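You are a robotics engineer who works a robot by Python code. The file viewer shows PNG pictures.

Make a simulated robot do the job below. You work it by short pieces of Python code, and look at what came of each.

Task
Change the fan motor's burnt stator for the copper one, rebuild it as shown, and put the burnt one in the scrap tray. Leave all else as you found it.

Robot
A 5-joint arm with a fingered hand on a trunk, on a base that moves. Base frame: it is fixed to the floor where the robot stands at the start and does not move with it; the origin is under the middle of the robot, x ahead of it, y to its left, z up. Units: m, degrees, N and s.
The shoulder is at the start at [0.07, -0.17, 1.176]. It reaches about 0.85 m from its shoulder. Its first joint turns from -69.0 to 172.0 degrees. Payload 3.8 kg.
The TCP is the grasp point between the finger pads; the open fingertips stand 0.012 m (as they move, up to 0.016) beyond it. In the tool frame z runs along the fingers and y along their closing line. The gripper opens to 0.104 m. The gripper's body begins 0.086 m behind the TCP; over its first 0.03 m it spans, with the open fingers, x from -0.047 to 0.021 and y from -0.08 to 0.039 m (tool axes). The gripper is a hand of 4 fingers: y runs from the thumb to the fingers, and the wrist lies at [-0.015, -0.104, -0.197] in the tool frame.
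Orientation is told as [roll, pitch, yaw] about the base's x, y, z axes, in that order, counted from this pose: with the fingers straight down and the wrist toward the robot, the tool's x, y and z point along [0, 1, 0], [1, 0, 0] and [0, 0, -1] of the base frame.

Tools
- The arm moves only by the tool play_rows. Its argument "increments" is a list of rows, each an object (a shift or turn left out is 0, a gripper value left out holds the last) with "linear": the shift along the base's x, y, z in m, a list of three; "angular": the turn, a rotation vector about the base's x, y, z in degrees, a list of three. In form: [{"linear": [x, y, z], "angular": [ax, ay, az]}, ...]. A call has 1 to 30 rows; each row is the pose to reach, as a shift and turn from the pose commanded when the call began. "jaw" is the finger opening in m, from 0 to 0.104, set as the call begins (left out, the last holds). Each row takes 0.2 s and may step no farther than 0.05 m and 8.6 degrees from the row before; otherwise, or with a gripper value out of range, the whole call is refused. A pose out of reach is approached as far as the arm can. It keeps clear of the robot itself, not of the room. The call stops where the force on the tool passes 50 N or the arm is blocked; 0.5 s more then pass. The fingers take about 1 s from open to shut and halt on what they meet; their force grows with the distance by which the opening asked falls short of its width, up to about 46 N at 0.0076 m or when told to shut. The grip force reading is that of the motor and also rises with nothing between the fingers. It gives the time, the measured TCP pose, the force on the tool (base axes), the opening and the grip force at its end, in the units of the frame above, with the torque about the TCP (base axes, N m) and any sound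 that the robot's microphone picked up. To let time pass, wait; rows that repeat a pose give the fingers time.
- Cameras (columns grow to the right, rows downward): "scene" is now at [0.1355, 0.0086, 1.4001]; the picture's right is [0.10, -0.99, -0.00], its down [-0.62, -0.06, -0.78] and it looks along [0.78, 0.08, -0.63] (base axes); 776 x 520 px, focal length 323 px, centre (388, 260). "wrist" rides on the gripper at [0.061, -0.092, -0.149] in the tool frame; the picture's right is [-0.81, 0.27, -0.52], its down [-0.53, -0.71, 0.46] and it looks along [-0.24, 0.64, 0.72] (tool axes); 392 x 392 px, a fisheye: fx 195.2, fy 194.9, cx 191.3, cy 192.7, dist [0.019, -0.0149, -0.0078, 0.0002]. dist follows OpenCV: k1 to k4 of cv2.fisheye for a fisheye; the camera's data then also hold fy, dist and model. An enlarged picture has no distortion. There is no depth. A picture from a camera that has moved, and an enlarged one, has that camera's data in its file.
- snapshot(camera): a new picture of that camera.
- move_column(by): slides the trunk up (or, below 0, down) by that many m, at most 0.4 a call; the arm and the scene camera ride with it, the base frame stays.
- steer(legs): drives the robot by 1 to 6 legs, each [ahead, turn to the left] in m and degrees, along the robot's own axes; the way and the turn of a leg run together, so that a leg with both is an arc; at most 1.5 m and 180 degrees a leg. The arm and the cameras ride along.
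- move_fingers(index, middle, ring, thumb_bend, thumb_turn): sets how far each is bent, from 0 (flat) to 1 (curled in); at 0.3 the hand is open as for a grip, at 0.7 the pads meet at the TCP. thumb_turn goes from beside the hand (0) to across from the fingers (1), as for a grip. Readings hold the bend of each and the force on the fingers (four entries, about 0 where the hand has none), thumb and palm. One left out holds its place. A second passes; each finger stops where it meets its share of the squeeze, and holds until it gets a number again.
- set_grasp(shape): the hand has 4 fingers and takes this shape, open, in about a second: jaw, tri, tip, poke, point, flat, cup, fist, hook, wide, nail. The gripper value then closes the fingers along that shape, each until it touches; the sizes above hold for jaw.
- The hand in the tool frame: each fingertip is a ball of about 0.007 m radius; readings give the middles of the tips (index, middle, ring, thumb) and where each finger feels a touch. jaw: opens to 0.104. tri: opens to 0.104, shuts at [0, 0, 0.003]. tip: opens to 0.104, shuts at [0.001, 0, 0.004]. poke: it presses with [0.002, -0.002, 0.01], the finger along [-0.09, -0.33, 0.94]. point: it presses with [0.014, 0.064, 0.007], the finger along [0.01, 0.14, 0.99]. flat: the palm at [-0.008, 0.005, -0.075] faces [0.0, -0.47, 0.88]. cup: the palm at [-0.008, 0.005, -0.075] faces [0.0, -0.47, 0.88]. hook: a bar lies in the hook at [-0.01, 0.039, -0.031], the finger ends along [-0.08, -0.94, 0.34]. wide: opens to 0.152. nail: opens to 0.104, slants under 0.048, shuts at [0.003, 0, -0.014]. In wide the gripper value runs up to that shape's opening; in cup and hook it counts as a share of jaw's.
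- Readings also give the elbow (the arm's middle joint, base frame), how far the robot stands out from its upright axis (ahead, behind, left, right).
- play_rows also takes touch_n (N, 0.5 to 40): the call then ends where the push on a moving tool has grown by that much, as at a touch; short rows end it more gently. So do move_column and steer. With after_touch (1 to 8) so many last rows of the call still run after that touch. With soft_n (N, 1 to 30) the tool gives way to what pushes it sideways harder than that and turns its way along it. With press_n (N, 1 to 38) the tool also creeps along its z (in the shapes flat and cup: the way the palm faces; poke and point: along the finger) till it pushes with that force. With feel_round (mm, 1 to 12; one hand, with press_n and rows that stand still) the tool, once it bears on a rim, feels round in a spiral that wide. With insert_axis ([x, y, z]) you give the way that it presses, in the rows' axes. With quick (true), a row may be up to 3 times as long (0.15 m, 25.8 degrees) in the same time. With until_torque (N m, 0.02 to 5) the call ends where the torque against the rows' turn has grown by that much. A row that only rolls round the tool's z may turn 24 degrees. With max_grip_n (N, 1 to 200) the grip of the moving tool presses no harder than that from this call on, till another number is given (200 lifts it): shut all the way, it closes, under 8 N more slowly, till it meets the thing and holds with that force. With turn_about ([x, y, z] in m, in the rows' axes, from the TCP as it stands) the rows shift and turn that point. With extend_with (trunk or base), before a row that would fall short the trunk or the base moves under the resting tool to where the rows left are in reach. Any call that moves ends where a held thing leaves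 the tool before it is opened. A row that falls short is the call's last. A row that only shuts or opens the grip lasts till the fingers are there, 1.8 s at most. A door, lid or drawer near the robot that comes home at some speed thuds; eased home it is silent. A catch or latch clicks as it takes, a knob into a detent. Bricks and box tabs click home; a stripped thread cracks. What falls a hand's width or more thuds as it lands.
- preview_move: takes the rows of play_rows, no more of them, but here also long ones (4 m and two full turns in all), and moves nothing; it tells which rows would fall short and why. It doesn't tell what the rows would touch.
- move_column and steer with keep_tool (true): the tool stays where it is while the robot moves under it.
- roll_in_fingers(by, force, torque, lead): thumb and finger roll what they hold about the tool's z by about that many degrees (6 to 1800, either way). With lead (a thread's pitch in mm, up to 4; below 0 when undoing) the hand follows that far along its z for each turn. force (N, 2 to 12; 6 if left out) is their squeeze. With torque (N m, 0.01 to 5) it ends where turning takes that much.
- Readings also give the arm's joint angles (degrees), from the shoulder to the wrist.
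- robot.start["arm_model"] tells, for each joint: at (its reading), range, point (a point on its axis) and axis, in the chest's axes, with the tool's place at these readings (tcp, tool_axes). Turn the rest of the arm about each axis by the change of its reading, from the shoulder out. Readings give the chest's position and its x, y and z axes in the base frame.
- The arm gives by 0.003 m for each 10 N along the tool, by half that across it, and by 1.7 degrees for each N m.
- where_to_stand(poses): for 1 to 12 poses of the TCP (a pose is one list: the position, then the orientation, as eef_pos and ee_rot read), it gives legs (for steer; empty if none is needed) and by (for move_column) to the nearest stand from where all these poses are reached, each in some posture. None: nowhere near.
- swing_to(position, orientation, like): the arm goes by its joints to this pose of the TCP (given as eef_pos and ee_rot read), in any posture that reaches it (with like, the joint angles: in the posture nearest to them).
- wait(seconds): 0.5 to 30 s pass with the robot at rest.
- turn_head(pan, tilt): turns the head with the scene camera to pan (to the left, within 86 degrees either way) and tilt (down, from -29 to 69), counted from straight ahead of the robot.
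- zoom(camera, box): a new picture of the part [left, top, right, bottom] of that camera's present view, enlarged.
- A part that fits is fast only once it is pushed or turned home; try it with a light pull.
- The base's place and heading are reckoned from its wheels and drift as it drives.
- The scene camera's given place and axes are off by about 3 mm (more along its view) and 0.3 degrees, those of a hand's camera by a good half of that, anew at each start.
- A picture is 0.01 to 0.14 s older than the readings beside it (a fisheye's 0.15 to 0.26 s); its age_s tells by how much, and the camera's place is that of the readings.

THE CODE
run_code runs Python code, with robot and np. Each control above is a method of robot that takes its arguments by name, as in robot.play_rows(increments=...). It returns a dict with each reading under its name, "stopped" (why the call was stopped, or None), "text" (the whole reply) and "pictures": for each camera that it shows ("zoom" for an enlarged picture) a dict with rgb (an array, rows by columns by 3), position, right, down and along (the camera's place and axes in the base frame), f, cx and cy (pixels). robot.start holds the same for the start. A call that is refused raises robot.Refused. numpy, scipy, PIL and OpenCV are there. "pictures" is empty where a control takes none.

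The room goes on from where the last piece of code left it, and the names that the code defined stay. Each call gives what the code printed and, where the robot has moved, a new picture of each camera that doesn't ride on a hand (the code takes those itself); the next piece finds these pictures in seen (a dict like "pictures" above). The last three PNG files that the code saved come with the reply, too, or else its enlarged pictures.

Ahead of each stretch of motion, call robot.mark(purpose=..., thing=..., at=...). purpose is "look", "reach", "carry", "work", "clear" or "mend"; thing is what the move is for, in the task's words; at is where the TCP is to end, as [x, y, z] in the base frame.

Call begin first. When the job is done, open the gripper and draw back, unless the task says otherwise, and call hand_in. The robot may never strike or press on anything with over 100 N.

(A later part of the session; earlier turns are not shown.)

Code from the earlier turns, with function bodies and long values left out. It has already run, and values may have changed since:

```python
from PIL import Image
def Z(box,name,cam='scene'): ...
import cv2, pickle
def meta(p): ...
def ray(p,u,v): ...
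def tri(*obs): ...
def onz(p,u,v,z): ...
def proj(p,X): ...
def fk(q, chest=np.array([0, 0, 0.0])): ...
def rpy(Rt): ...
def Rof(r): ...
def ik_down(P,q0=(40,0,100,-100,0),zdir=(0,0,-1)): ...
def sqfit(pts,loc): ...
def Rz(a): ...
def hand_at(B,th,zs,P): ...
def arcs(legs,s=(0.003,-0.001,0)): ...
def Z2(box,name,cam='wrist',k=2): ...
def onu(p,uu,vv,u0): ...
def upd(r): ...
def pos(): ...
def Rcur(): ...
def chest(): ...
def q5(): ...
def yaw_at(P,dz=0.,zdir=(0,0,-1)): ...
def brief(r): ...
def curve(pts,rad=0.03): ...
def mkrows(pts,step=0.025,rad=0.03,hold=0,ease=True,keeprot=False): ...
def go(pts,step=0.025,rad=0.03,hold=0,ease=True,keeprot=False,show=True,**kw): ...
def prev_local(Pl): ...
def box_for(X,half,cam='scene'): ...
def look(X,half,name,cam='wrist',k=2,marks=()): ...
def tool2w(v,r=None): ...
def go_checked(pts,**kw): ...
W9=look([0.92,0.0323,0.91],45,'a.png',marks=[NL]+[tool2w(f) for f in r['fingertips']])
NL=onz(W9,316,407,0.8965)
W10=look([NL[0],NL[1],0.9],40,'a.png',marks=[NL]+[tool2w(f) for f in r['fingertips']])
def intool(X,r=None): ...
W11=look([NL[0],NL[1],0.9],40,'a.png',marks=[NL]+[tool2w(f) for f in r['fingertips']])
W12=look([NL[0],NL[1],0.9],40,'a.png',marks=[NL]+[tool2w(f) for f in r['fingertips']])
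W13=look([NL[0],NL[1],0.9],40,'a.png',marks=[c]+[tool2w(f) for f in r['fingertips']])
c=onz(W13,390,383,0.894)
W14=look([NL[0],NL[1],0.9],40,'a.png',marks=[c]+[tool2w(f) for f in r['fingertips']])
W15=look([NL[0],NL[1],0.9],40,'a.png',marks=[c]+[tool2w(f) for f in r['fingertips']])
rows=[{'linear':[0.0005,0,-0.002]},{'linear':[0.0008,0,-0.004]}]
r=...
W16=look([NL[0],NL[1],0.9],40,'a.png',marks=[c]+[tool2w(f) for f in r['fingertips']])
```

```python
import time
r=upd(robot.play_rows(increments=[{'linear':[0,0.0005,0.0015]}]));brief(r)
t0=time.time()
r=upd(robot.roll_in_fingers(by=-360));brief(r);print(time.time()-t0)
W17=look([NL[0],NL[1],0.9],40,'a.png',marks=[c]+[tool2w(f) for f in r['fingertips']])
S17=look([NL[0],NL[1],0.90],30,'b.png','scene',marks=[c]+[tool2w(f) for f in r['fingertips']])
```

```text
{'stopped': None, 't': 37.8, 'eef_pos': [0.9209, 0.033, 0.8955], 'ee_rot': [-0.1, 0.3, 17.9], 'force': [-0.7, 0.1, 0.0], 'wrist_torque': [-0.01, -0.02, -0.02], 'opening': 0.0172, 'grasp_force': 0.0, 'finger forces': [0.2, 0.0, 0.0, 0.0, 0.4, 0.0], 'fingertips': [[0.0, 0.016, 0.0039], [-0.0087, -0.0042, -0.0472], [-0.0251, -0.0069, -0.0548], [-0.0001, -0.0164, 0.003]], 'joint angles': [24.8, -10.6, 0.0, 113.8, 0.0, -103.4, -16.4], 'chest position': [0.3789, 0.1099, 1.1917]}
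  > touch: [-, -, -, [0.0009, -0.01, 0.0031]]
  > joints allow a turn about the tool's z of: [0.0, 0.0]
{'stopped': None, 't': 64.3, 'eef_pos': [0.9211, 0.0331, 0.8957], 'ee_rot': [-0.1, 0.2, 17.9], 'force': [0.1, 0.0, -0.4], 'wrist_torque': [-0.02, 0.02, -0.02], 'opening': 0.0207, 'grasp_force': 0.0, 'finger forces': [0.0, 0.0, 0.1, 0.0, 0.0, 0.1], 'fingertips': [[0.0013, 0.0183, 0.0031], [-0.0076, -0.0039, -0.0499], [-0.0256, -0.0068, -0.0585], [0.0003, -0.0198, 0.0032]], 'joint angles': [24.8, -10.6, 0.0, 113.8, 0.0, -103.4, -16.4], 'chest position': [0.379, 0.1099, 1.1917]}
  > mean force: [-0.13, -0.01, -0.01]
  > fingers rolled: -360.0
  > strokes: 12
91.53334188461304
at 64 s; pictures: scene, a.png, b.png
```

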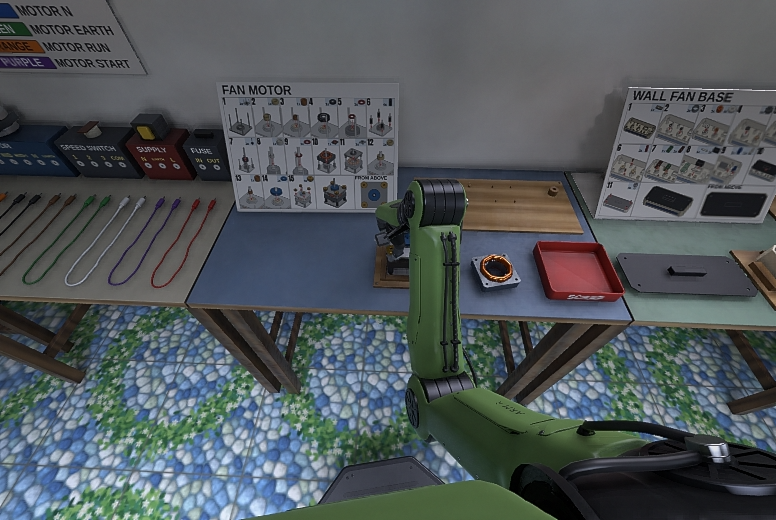

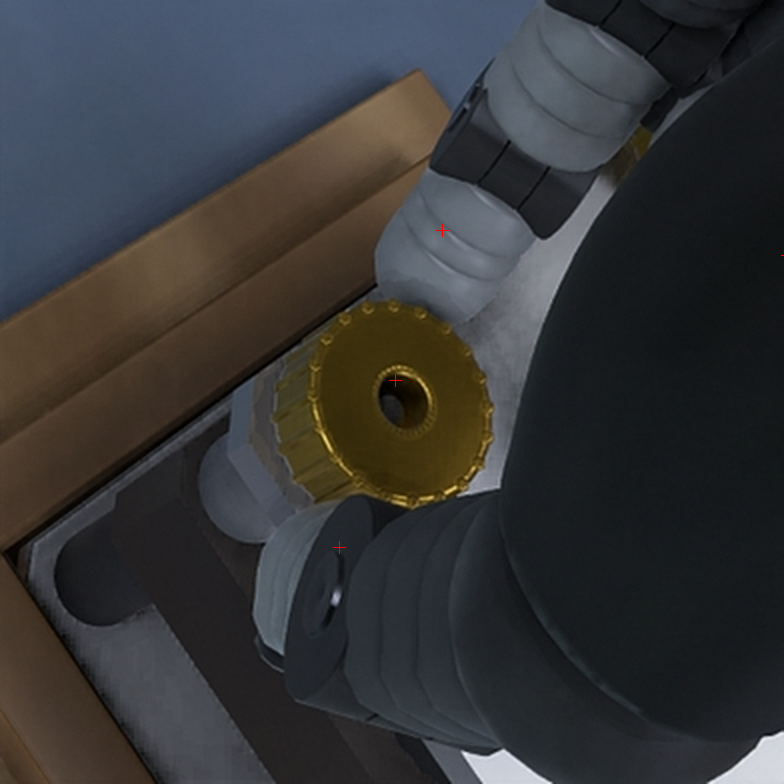

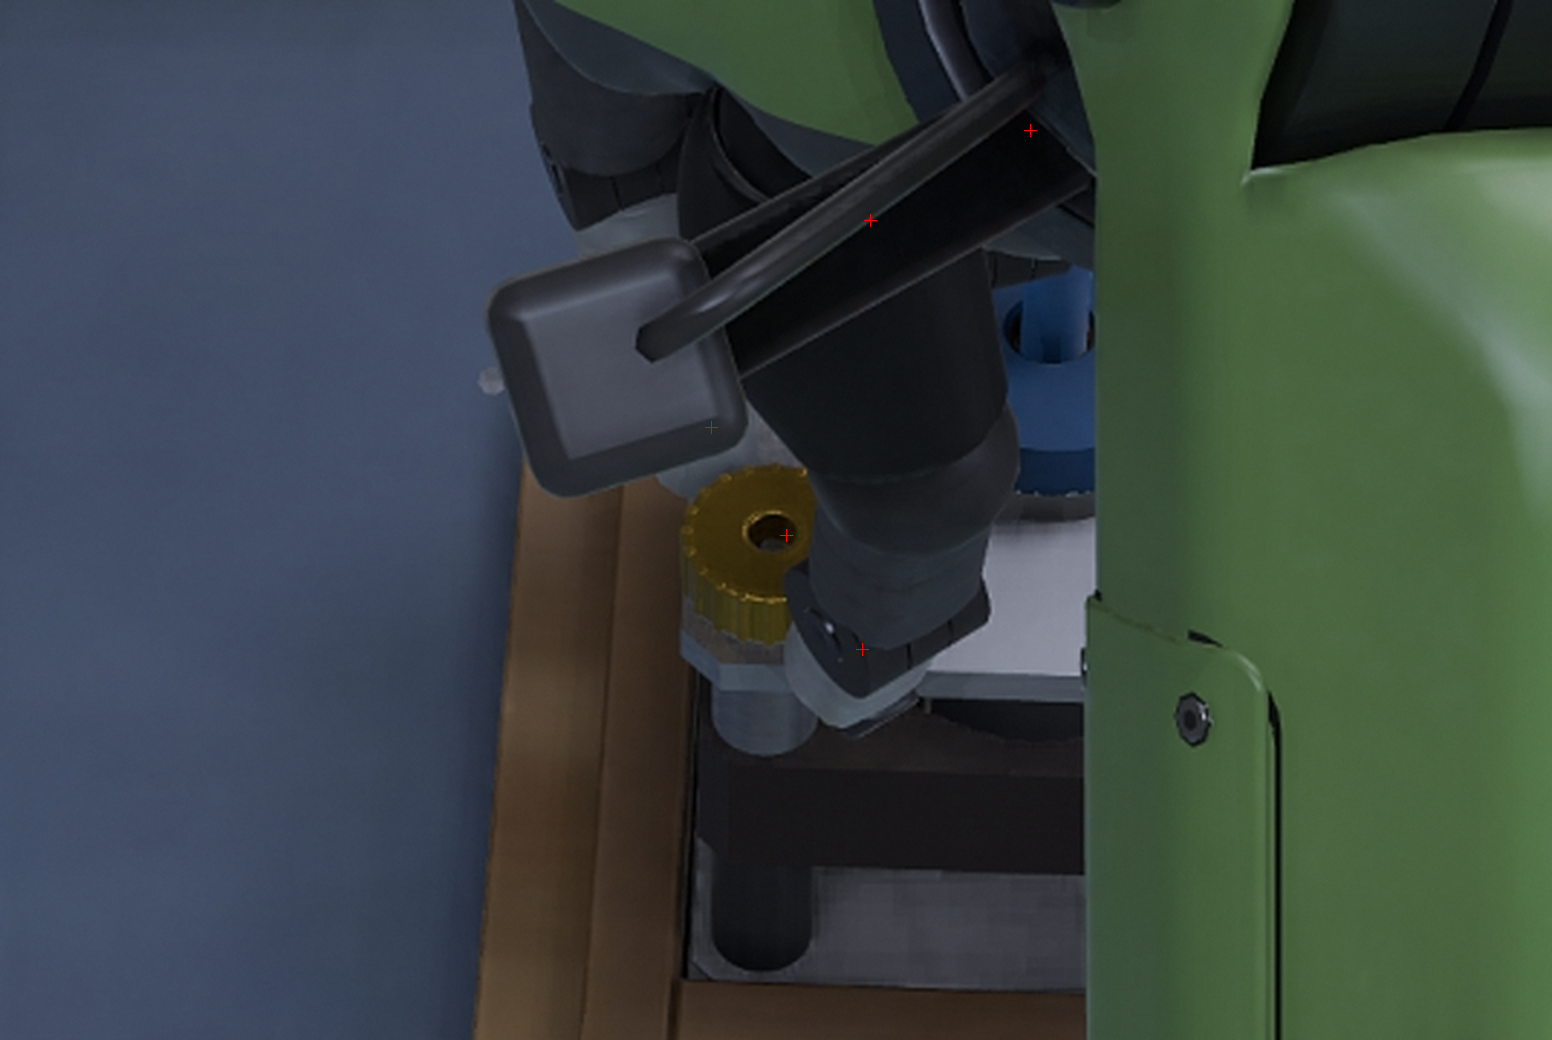

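```python
t0=time.time()
r=upd(robot.roll_in_fingers(by=-900,lead=-1.5));brief(r);print(time.time()-t0)
W17=look([NL[0],NL[1],0.9],40,'a.png',marks=[c]+[tool2w(f) for f in r['fingertips']])
S17=look([NL[0],NL[1],0.90],30,'b.png','scene',marks=[c]+[tool2w(f) for f in r['fingertips']])
```

```text
{'stopped': 'the wrist has no room to roll', 't': 67.1, 'eef_pos': [0.922, 0.0337, 0.8932], 'ee_rot': [-0.1, 0.2, 17.9], 'force': [0.6, -0.3, -0.3], 'wrist_torque': [-0.02, -0.05, 0.04], 'opening': 0.0135, 'grasp_force': 8.9, 'finger forces': [9.1, 0.0, 0.0, 0.0, 7.9, 0.0], 'fingertips': [[0.0005, 0.0131, 0.0043], [-0.0081, -0.0018, -0.0584], [-0.0248, -0.004, -0.0655], [-0.0006, -0.0163, 0.0022]], 'joint angles': [24.8, -10.7, 0.0, 113.7, 0.0, -103.3, -16.4], 'chest position': [0.3793, 0.11, 1.1917]}
  > mean force: [1.02, 0.67, 0.12]
  > touch: [[-0.0007, 0.0088, 0.0039], -, -, [0.0008, -0.0113, 0.0038]]
  > fingers rolled: 0.0
  > strokes: 0
10.630343675613403
at 67 s; pictures: scene, a.png, b.png
```

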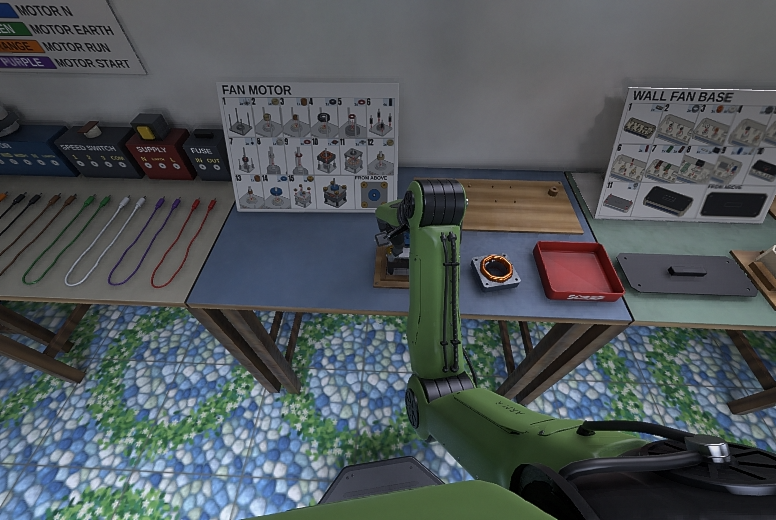

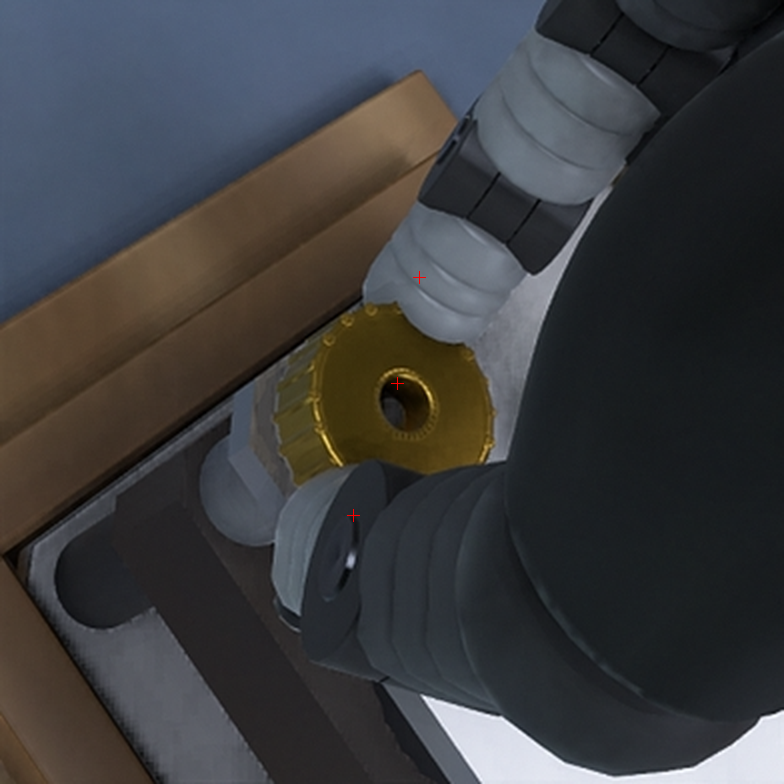

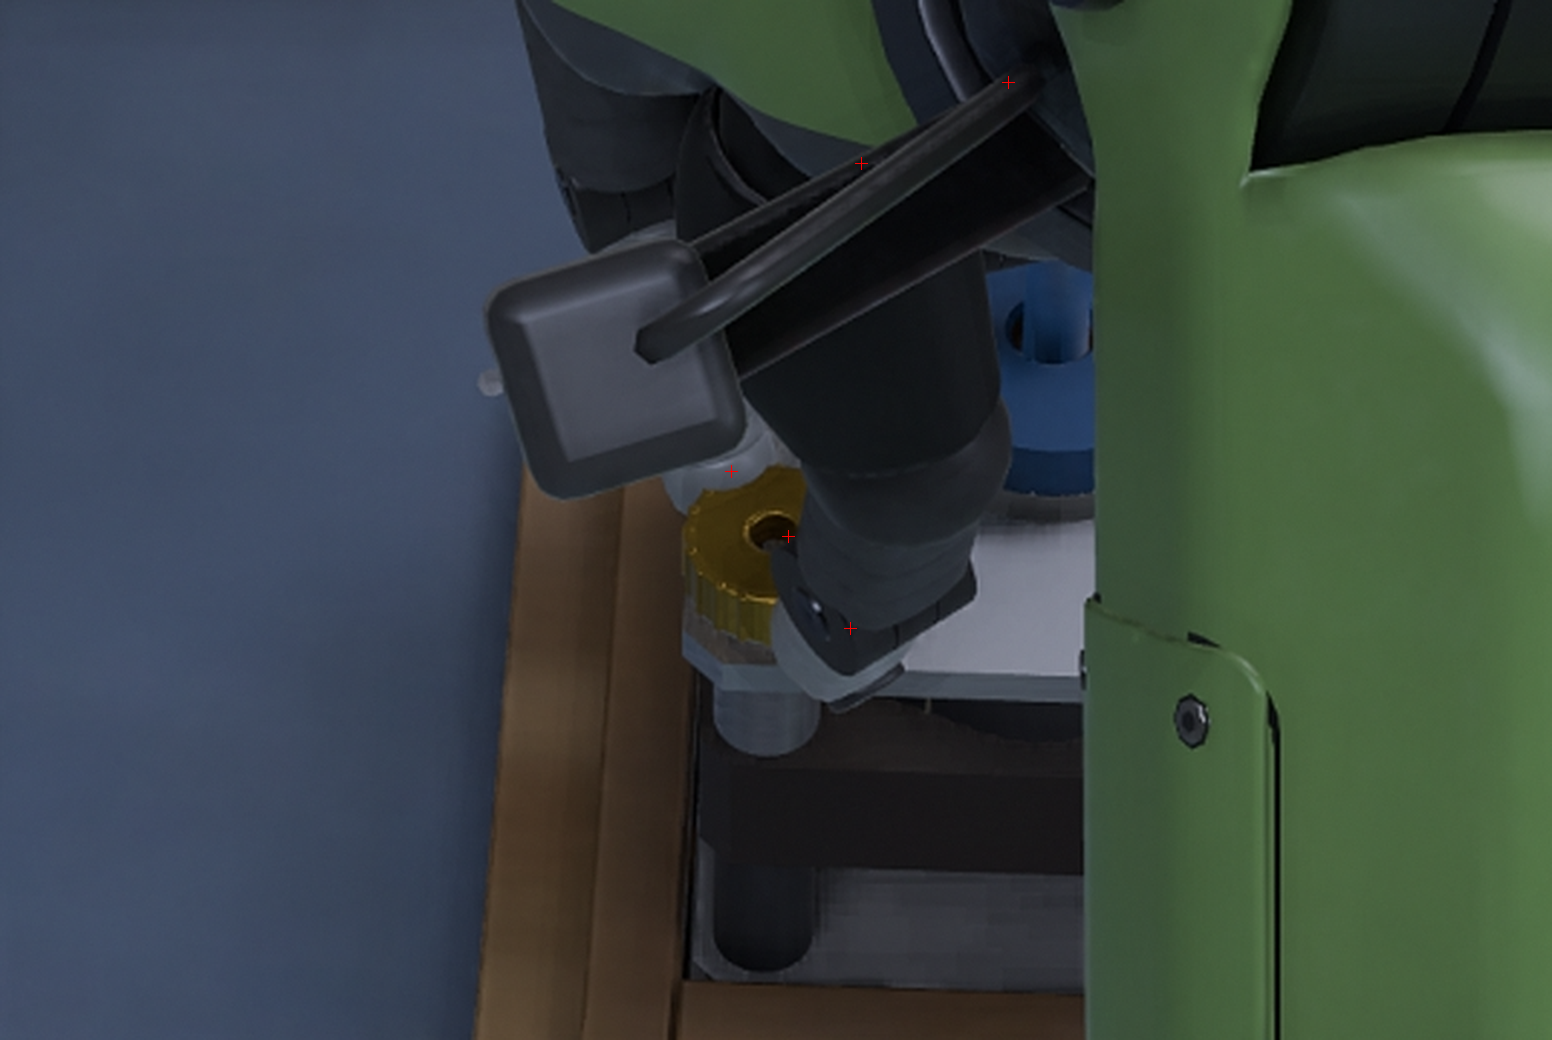

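```python
def camtool(p):
    Rc_t=np.array([[-0.8109,0.2739,-0.517],[-0.5313,-0.7148,0.4546],[-0.2451,0.6434,0.7253]]).T
    Rw=np.array([p['right'],p['down'],p['along']]).T
    Rt=Rw@np.linalg.inv(Rc_t)
    return p['position']-Rt@np.array([0.061,-0.092,-0.149]),rpy(Rt)
for p in (W9,W10,W11,W12,W13,W14,W15,W16,W17): print(camtool(p))
rows=[{'linear':[-0.0005,0,0.001*i]} for i in range(1,5)];rows+=[rows[-1]]*3
r=upd(robot.play_rows(increments=rows));brief(r)
W18=look([NL[0],NL[1],0.9],40,'a.png',marks=[c]+[tool2w(f) for f in r['fingertips']]);print(camtool(W18))
S18=look([NL[0],NL[1],0.90],30,'b.png','scene',marks=[c]+[tool2w(f) for f in r['fingertips']])
```

```text
(array([0.9155, 0.0322, 0.9264]), array([-0.1201, -0.1345, 17.7911]))
(array([0.9172, 0.0347, 0.8988]), array([ 0.161 , -0.2217, 17.9936]))
(array([0.9182, 0.0349, 0.8968]), array([ 0.1305, -0.183 , 18.1746]))
(array([0.9182, 0.034 , 0.8998]), array([ 0.2527, -0.6624, 17.9972]))
(array([0.921 , 0.0311, 0.8929]), array([-0.1699,  0.0978, 17.8307]))
(array([0.9205, 0.0332, 0.8937]), array([-0.1061,  0.1548, 17.9554]))
(array([0.9214, 0.0325, 0.8953]), array([ 0.0496,  0.1833, 17.9795]))
(array([0.9199, 0.0321, 0.8938]), array([-0.0591,  0.1418, 17.9959]))
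(array([0.9218, 0.032 , 0.8959]), array([-0.0416,  0.184 , 18.0427]))
{'stopped': None, 't': 68.6, 'eef_pos': [0.9206, 0.0338, 0.8965], 'ee_rot': [-0.1, 0.3, 17.9], 'force': [2.6, 1.2, -4.8], 'wrist_torque': [0.01, -0.01, 0.03], 'opening': 0.0128, 'grasp_force': 7.4, 'finger forces': [8.6, 0.1, 0.0, 0.1, 5.7, 0.0], 'fingertips': [[-0.0004, 0.0141, 0.0054], [-0.0081, -0.0018, -0.0584], [-0.0248, -0.004, -0.0655], [-0.0006, -0.0163, 0.0022]], 'joint angles': [25.0, -10.6, 0.0, 114.1, 0.0, -103.8, -16.4], 'chest position': [0.3811, 0.1099, 1.1912]}
  > mean force: [1.87, 1.54, -4.94]
  > touch: [[-0.0013, 0.0096, 0.0048], -, -, [0.0013, -0.0101, 0.0036]]
  > joints allow a turn about the tool's z of: [0.0, 0.0]
(array([0.9211, 0.0324, 0.8981]), array([-0.1643,  0.2969, 18.0713]))
at 69 s; pictures: scene, a.png, b.png
```

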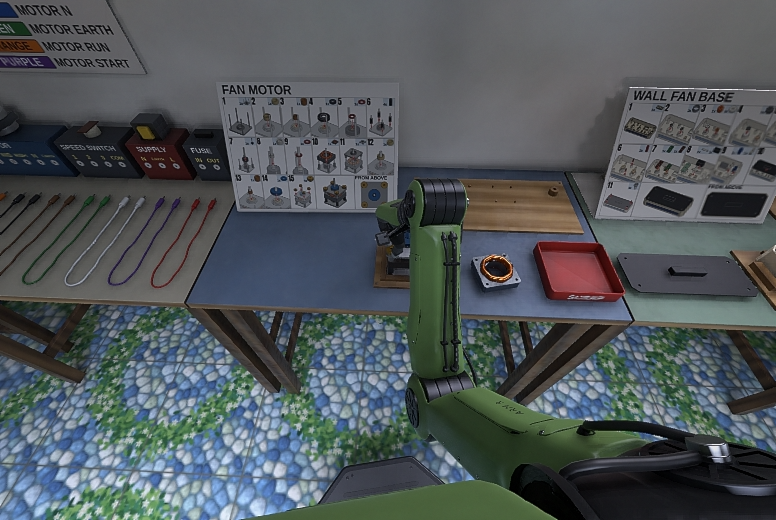

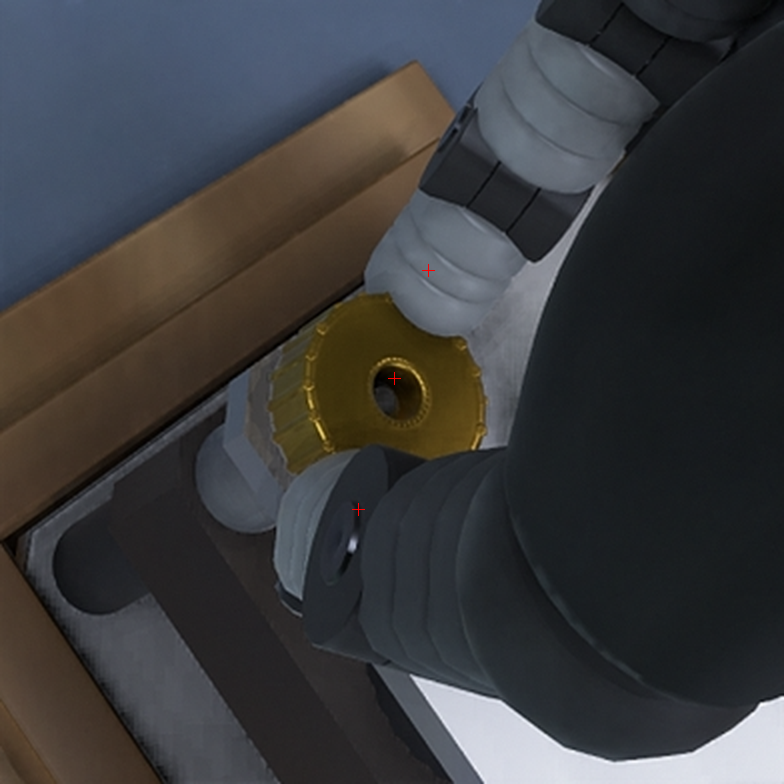

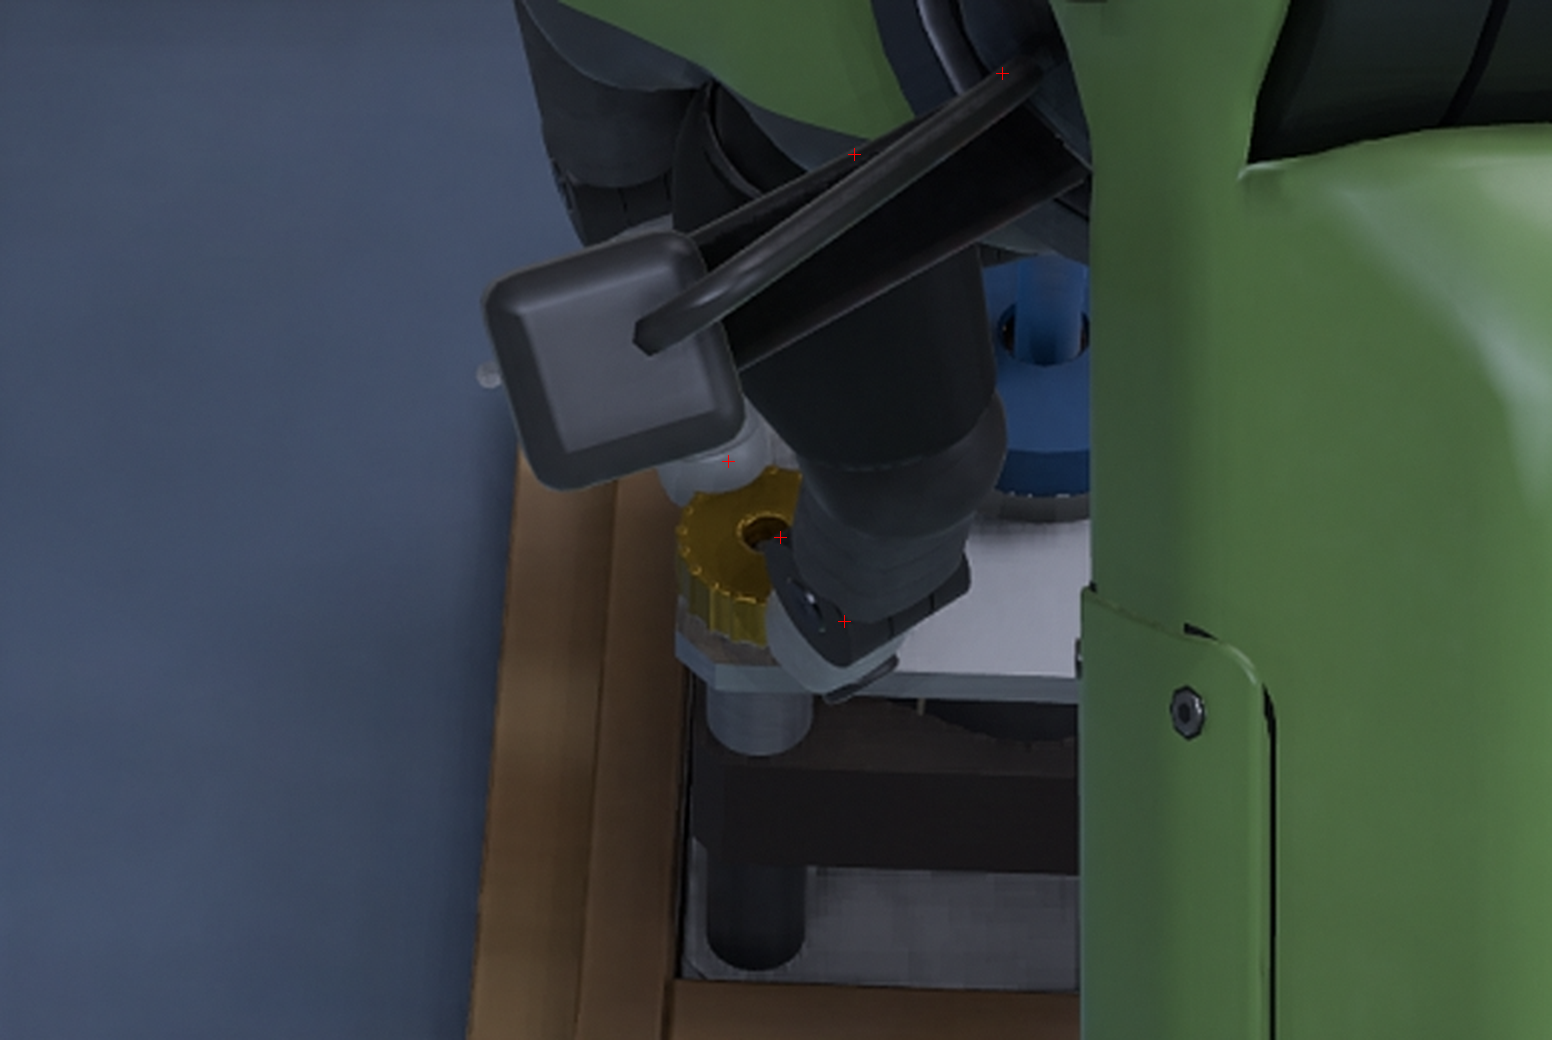

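```python
r=upd(robot.play_rows(increments=[{'linear':[0,0,-0.0035]}]))
r=upd(robot.roll_in_fingers(by=-360));brief(r)
W18=look([NL[0],NL[1],0.9],40,'a.png',marks=[c]+[tool2w(f) for f in r['fingertips']]);print(camtool(W18))
S18=look([NL[0],NL[1],0.90],30,'b.png','scene',marks=[c]+[tool2w(f) for f in r['fingertips']])
```

```text
{'stopped': None, 't': 93.4, 'eef_pos': [0.9194, 0.0327, 0.8944], 'ee_rot': [0.0, 0.3, 17.8], 'force': [-0.8, 0.6, -0.2], 'wrist_torque': [-0.01, -0.03, 0.04], 'opening': 0.0234, 'grasp_force': 0.0, 'finger forces': [0.0, 0.0, 0.1, 0.1, 0.0, 0.0], 'fingertips': [[0.001, 0.0194, 0.004], [-0.008, -0.0029, -0.0521], [-0.0243, -0.0054, -0.0597], [-0.002, -0.0204, 0.0032]], 'joint angles': [24.7, -10.6, 0.0, 114.0, 0.0, -103.5, -16.4], 'chest position': [0.3792, 0.1107, 1.1904]}
  > fingers rolled: -359.0
  > strokes: 12
(array([0.9199, 0.0335, 0.8958]), array([-0.0758,  0.1527, 18.0381]))
at 93 s; pictures: scene, a.png, b.png
```

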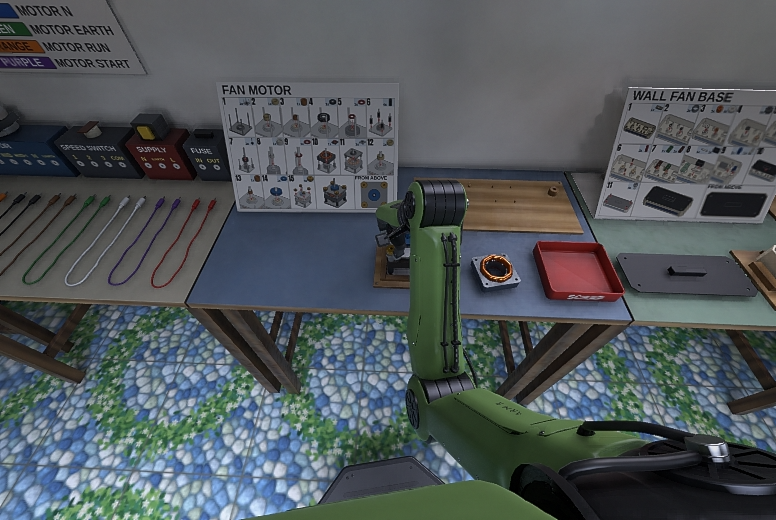

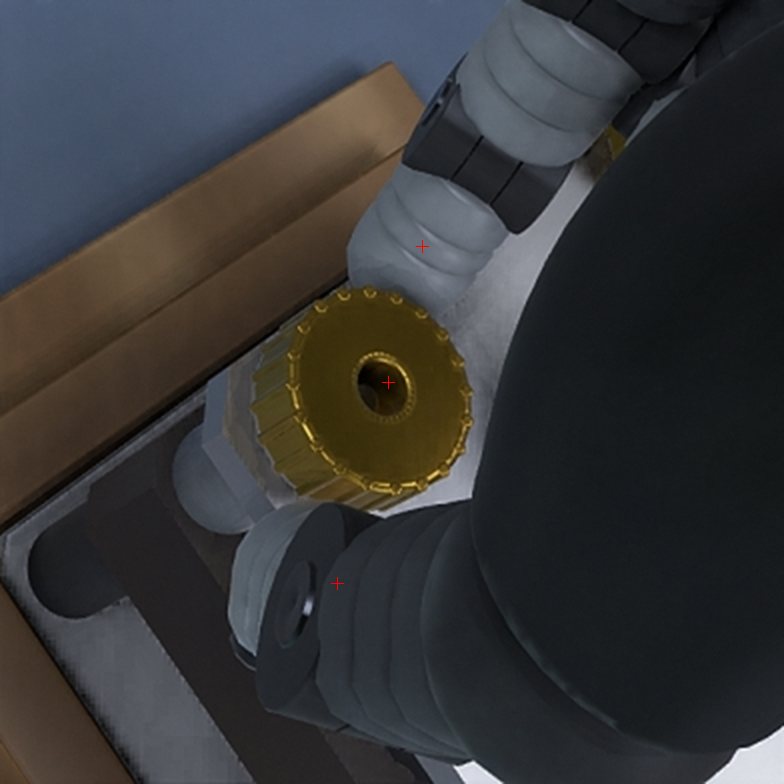

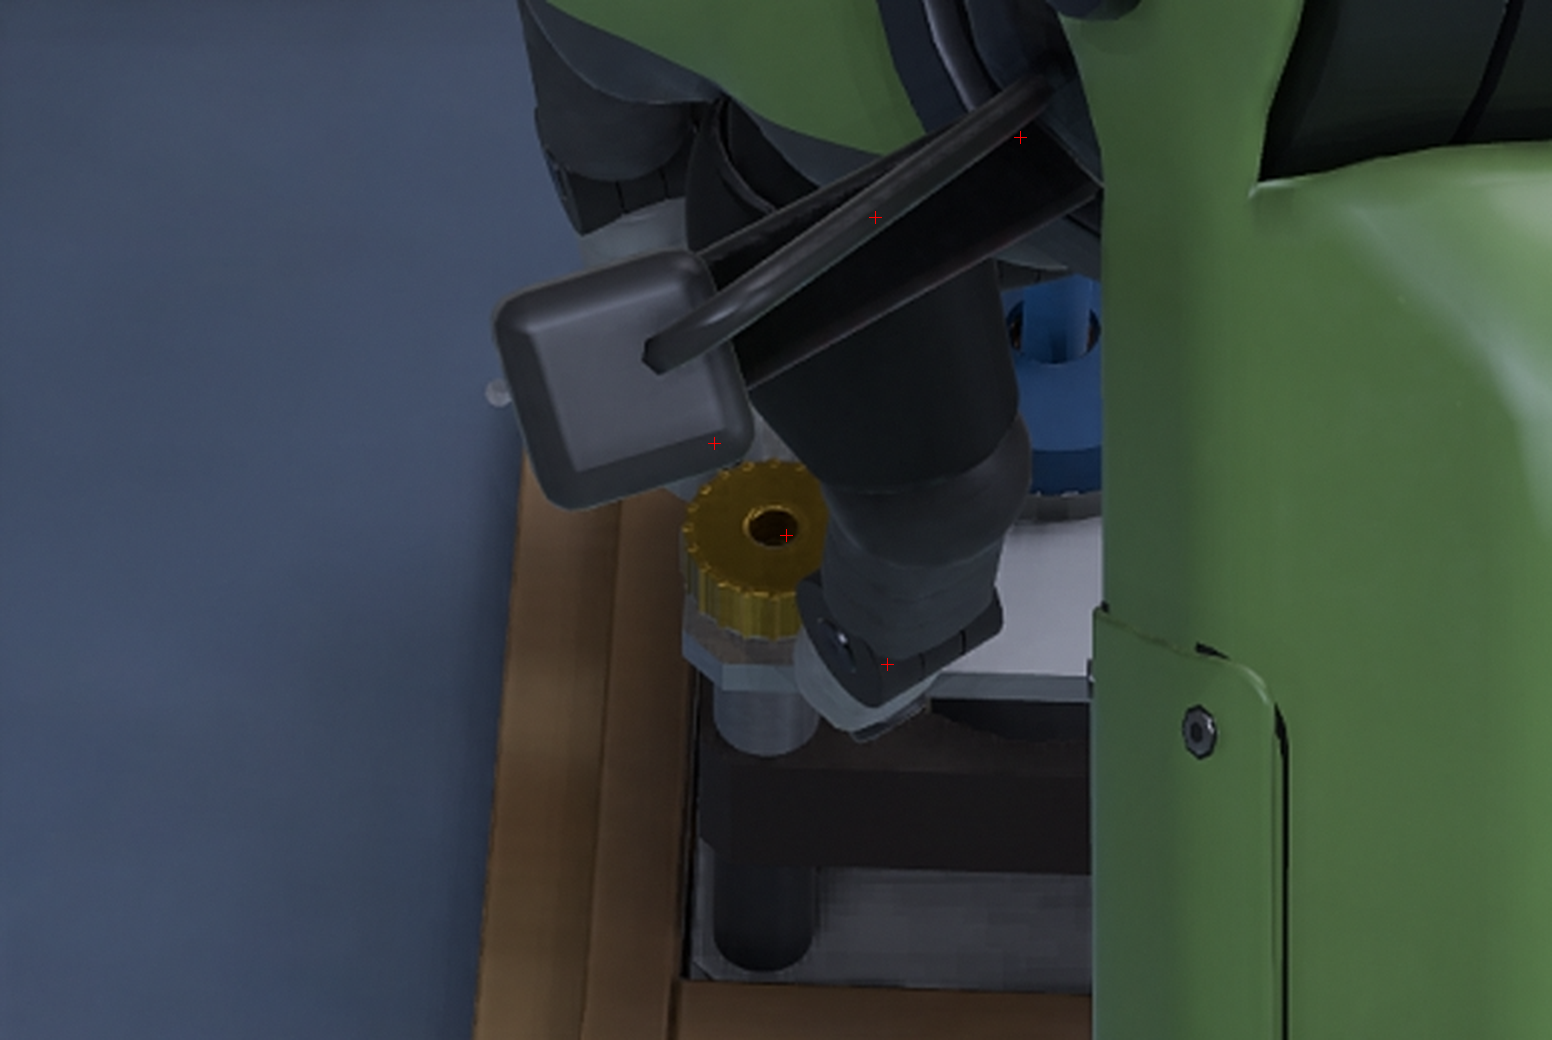

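```python
def R_(lin): return {'linear':[float(x) for x in lin]}
def pinch(f=6,dz=0.0):
    return upd(robot.play_rows(increments=[R_([0,0,dz])]*2,jaw=0.0,max_grip_n=f))
def pulltest(d=0.004):
    rows=[R_([0,0,d*i/3]) for i in range(1,4)];rows+=[rows[-1]]*3
    r=upd(robot.play_rows(increments=rows));return r
r=pinch(7,0.001);brief(r)
r=pulltest();brief(r)
W18=look([NL[0],NL[1],0.9],40,'a.png',marks=[c]+[tool2w(f) for f in r['fingertips']]);print(camtool(W18))
S18=look([NL[0],NL[1],0.90],30,'b.png','scene',marks=[c]+[tool2w(f) for f in r['fingertips']])
```

```text
{'stopped': None, 't': 94.3, 'eef_pos': [0.9198, 0.0339, 0.8963], 'ee_rot': [0.0, 0.2, 17.8], 'force': [1.2, 0.9, -0.3], 'wrist_torque': [-0.05, 0.02, 0.0], 'opening': 0.0116, 'grasp_force': 7.1, 'finger forces': [7.0, 0.0, 0.0, 0.0, 5.3, 0.0], 'fingertips': [[0.001, 0.0141, 0.0048], [-0.0095, -0.0024, -0.0488], [-0.0249, -0.0068, -0.057], [0.0006, -0.0164, 0.0033]], 'joint angles': [24.8, -10.6, 0.0, 114.0, 0.0, -103.5, -16.4], 'chest position': [0.3797, 0.1109, 1.1904]}
  > touch: [[0.0001, 0.0101, 0.0047], -, -, [0.001, -0.0107, 0.0023]]
  > joints allow a turn about the tool's z of: [0.0, 0.0]
{'stopped': None, 't': 95.6, 'eef_pos': [0.9204, 0.0337, 0.8958], 'ee_rot': [0.0, 0.4, 17.9], 'force': [2.0, -0.1, -4.8], 'wrist_torque': [0.0, -0.02, 0.0], 'opening': 0.0117, 'grasp_force': 7.7, 'finger forces': [7.9, 0.1, 0.0, 0.0, 5.3, 0.1], 'fingertips': [[0.001, 0.0141, 0.0048], [-0.0084, -0.003, -0.0574], [-0.0247, -0.004, -0.0652], [-0.0009, -0.015, 0.0033]], 'joint angles': [25.1, -10.6, 0.0, 114.2, 0.0, -104.2, -16.3], 'chest position': [0.3795, 0.1092, 1.1904]}
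  > mean force: [2.65, 0.61, -4.83]
  > touch: [[-0.0001, 0.0102, 0.0048], -, -, [0.0012, -0.0096, 0.003]]
  > joints allow a turn about the tool's z of: [0.0, 0.0]
(array([0.9197, 0.0327, 0.8991]), array([-0.0359,  0.3654, 18.019 ]))
at 96 s; pictures: scene, a.png, b.png
```

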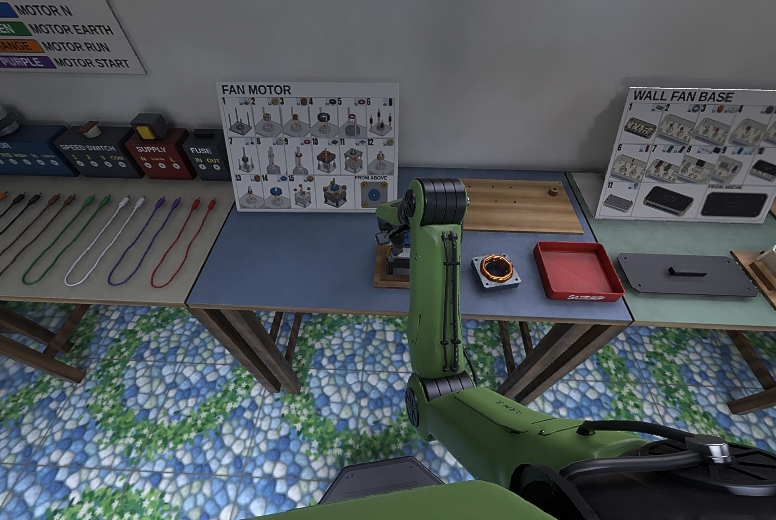

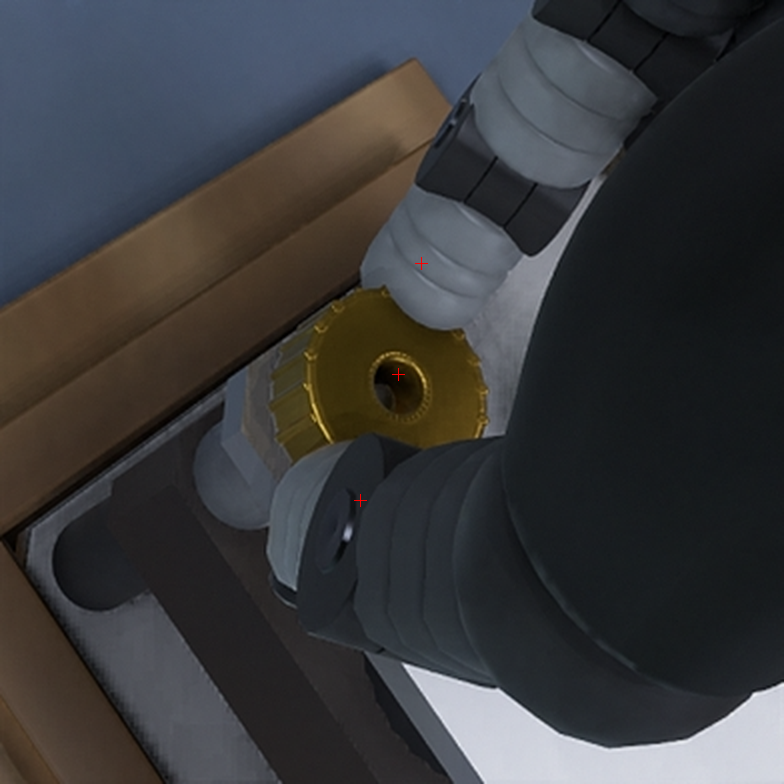

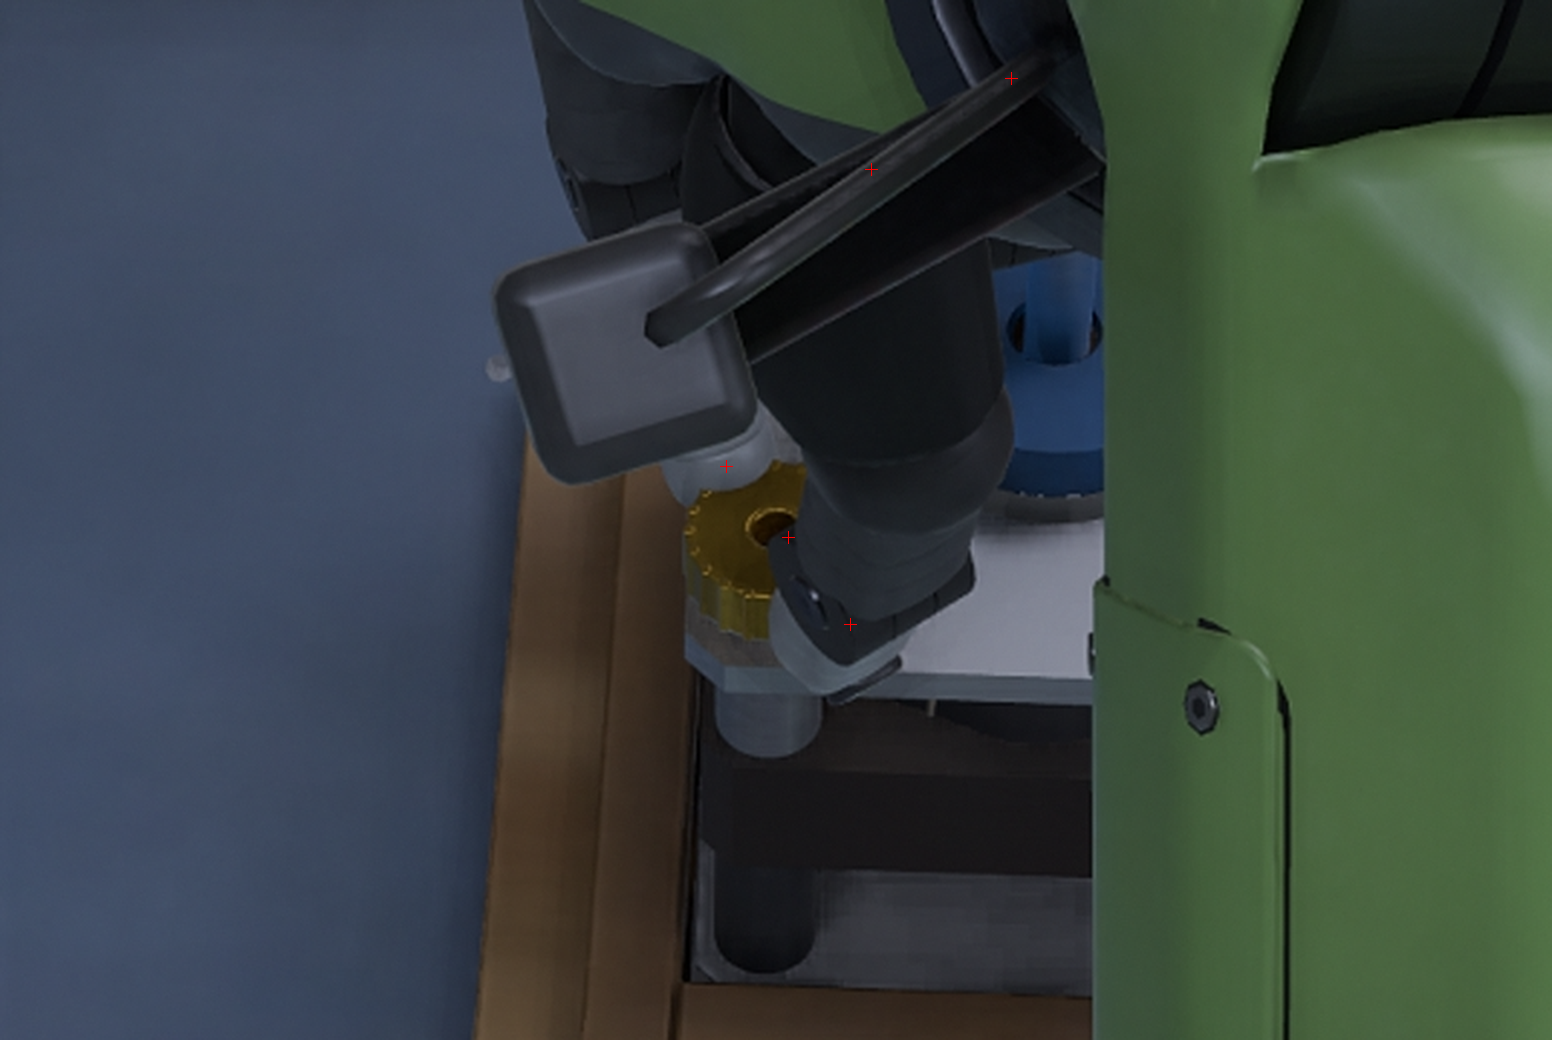

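```python
import os
def duo(X,hw=32,hs=14,name='a.png',marks=(),Xs=None):
    w=look(X,hw,'/tmp/w.png',marks=marks);s=look(X if Xs is None else Xs,hs,'/tmp/s.png','scene',1,marks=marks)
    a=Image.open('/tmp/w.png').resize((520,520),Image.LANCZOS);b=Image.open('/tmp/s.png').crop((128,0,648,520))
    im=Image.new('RGB',(1040,520));im.paste(a,(0,0));im.paste(b,(520,0));im.save(name)
    k=520/784;w=dict(w);w['f']*=k;w['cx']=(w['cx']+.5)*k-.5;w['cy']=(w['cy']+.5)*k-.5
    s=dict(s);s['cx']+=520-128
    return w,s
PN=[0.919,0.0345,0.894]
r=upd(robot.play_rows(increments=[R_([0.0005,0,-0.003])]))
w,s=None,None
r=upd(robot.roll_in_fingers(by=-360));brief(r)
w,s=duo(PN);print(camtool(w),meta(s))
```

```text
{'stopped': None, 't': 118.5, 'eef_pos': [0.9201, 0.0332, 0.8972], 'ee_rot': [-0.1, 0.1, 17.9], 'force': [-0.2, 0.4, 0.6], 'wrist_torque': [-0.01, 0.01, -0.01], 'opening': 0.0214, 'grasp_force': 0.0, 'finger forces': [0.1, 0.0, 0.1, 0.0, 0.0, 0.0], 'fingertips': [[0.0014, 0.019, 0.0045], [-0.0076, -0.0029, -0.0502], [-0.0255, -0.0072, -0.0574], [-0.0004, -0.0202, 0.0032]], 'joint angles': [25.1, -10.6, 0.0, 114.0, 0.0, -103.8, -16.3], 'chest position': [0.3801, 0.1092, 1.1915]}
  > fingers rolled: -359.0
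  > strokes: 11
(array([0.9206, 0.0314, 0.8973]), array([-0.063 ,  0.2424, 18.0461])) {'position': array([0.5035, 0.0994, 1.3964]), 'right': array([-0.137 , -0.9906, -0.0001]), 'down': array([-0.781 ,  0.108 , -0.6152]), 'along': array([ 0.6094, -0.0842, -0.7884]), 'f': 5169.2, 'cx': 716.0, 'cy': 436.0, 'age_s': 0.093}
at 118 s; pictures: scene, w.png, s.png, a.png
```

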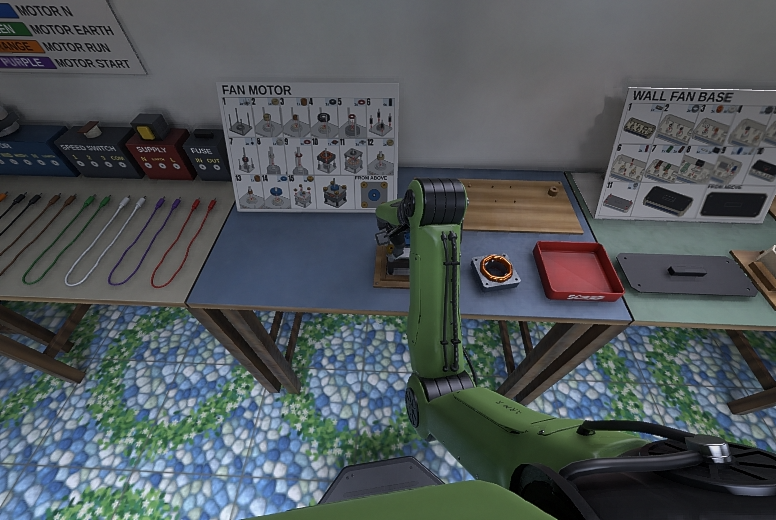

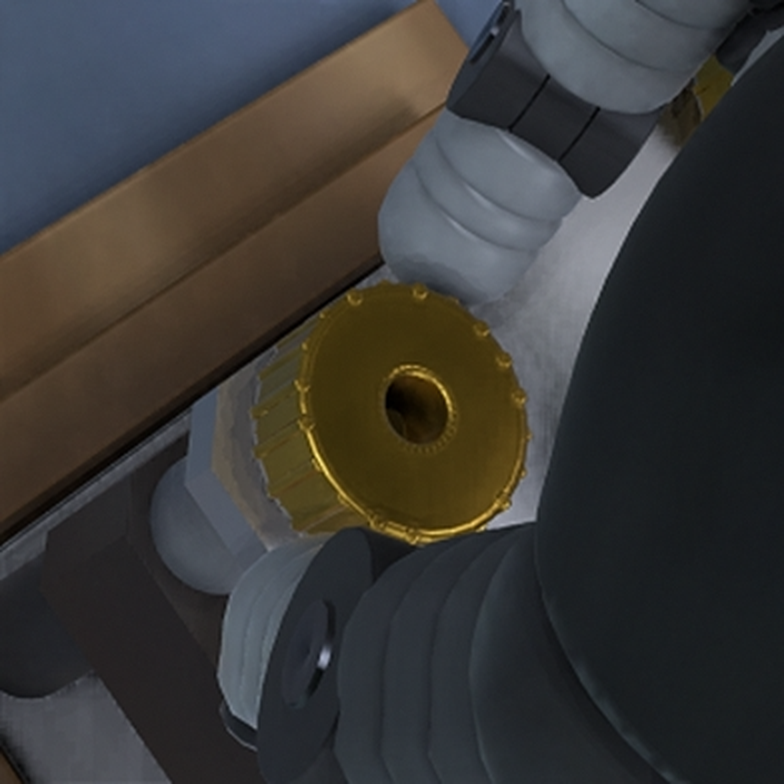

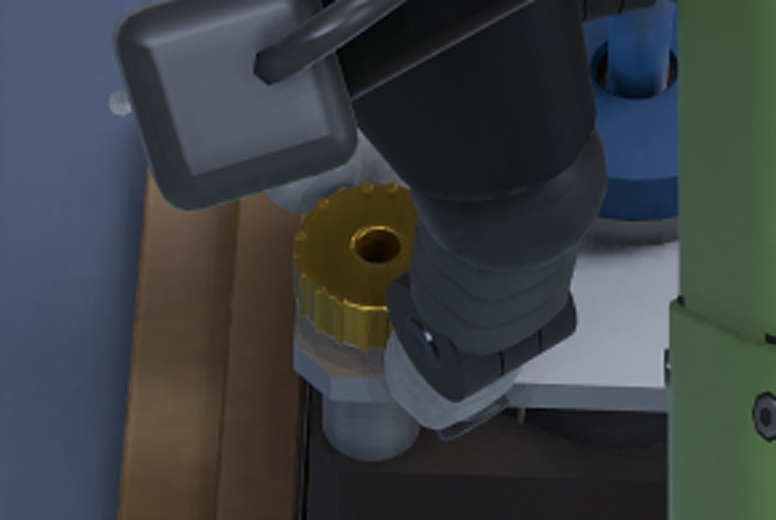

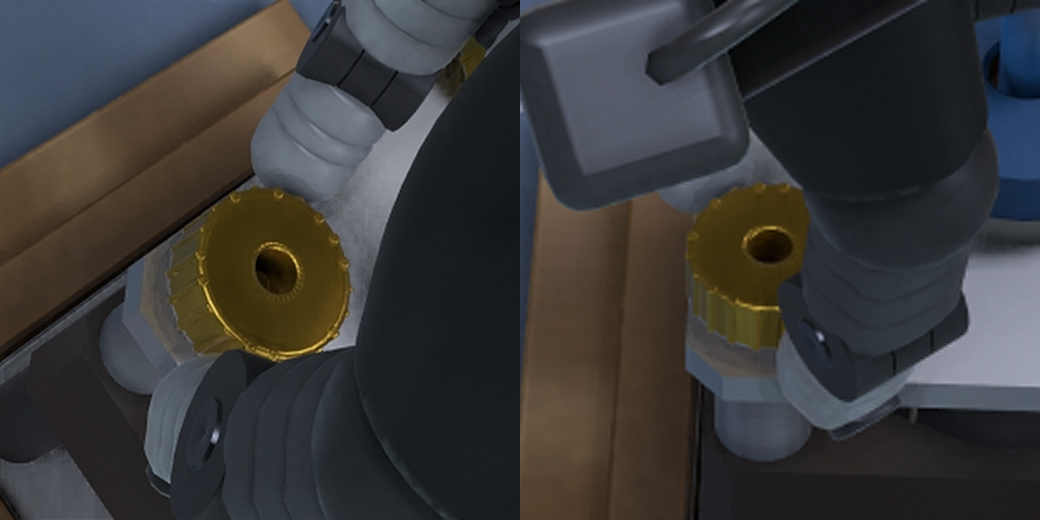

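```python
def zm(X,half,cam,size):
    p=dict(robot.zoom(camera=cam,box=[int(round(b)) for b in box_for(X,half,cam)])['pictures']['zoom'])
    im=Image.fromarray(p['rgb'])
    if cam=='scene':
        im=im.crop((128,0,648,520));p['cx']-=128
    k=size/im.width;im=im.resize((size,size),Image.LANCZOS)
    p['rgb']=np.array(im);p['f']*=k;p['cx']=(p['cx']+.5)*k-.5;p['cy']=(p['cy']+.5)*k-.5
    return p
def draw(p,marks,col=(255,0,0)):
    im=p['rgb'].copy()
    for m in marks:
        u,v=proj(p,m);cv2.drawMarker(im,(int(round(u)),int(round(v))),col,cv2.MARKER_CROSS,10,1)
    return im
def duo(X,hw=32,hs=16,name='a.png',marks=(),Xs=None,size=520):
    w=zm(X,hw,'wrist',size);s=zm(X if Xs is None else Xs,hs,'scene',size)
    Image.fromarray(np.hstack([draw(w,marks),draw(s,marks)])).save(name)
    s=dict(s);s['cx']+=size
    return w,s
def mf(r):
    return np.array(r.get('mean force',r['force']))
def unscrew_until_free(maxturns,pitch=0.0008):
    for i in range(maxturns):
        r=upd(robot.roll_in_fingers(by=-360));a=r.get('fingers rolled')
        if r['stopped']: print('roll stopped',r['stopped'])
        r=pinch(7,pitch);r=pulltest();f=mf(r)
        print(i,a,'pull',f,r['eef_pos'],r['opening'],r['finger forces'],r.get('touch'))
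        if f[2]>-1.8: return True
        r=upd(robot.play_rows(increments=[R_([0,0,-0.004])]))
    return False
r=upd(robot.play_rows(increments=[R_([0,0,0.0005])]))
free=unscrew_until_free(3);print(free)
w,s=duo(PN);print(camtool(w))
```

```text
0 -363.0 pull [1.02 0.76 2.06] [0.9198, 0.0343, 0.9041] 0.0101 [2.7, 0.1, 0.0, 0.1, 1.5, 0.1] [[0.0012, 0.0018, 0.0065], None, None, [0.0012, -0.0045, 0.0047]]
True
(array([0.9201, 0.0337, 0.9061]), array([ 0.0379,  0.0876, 18.1108]))
at 147 s; pictures: scene, a.png
```

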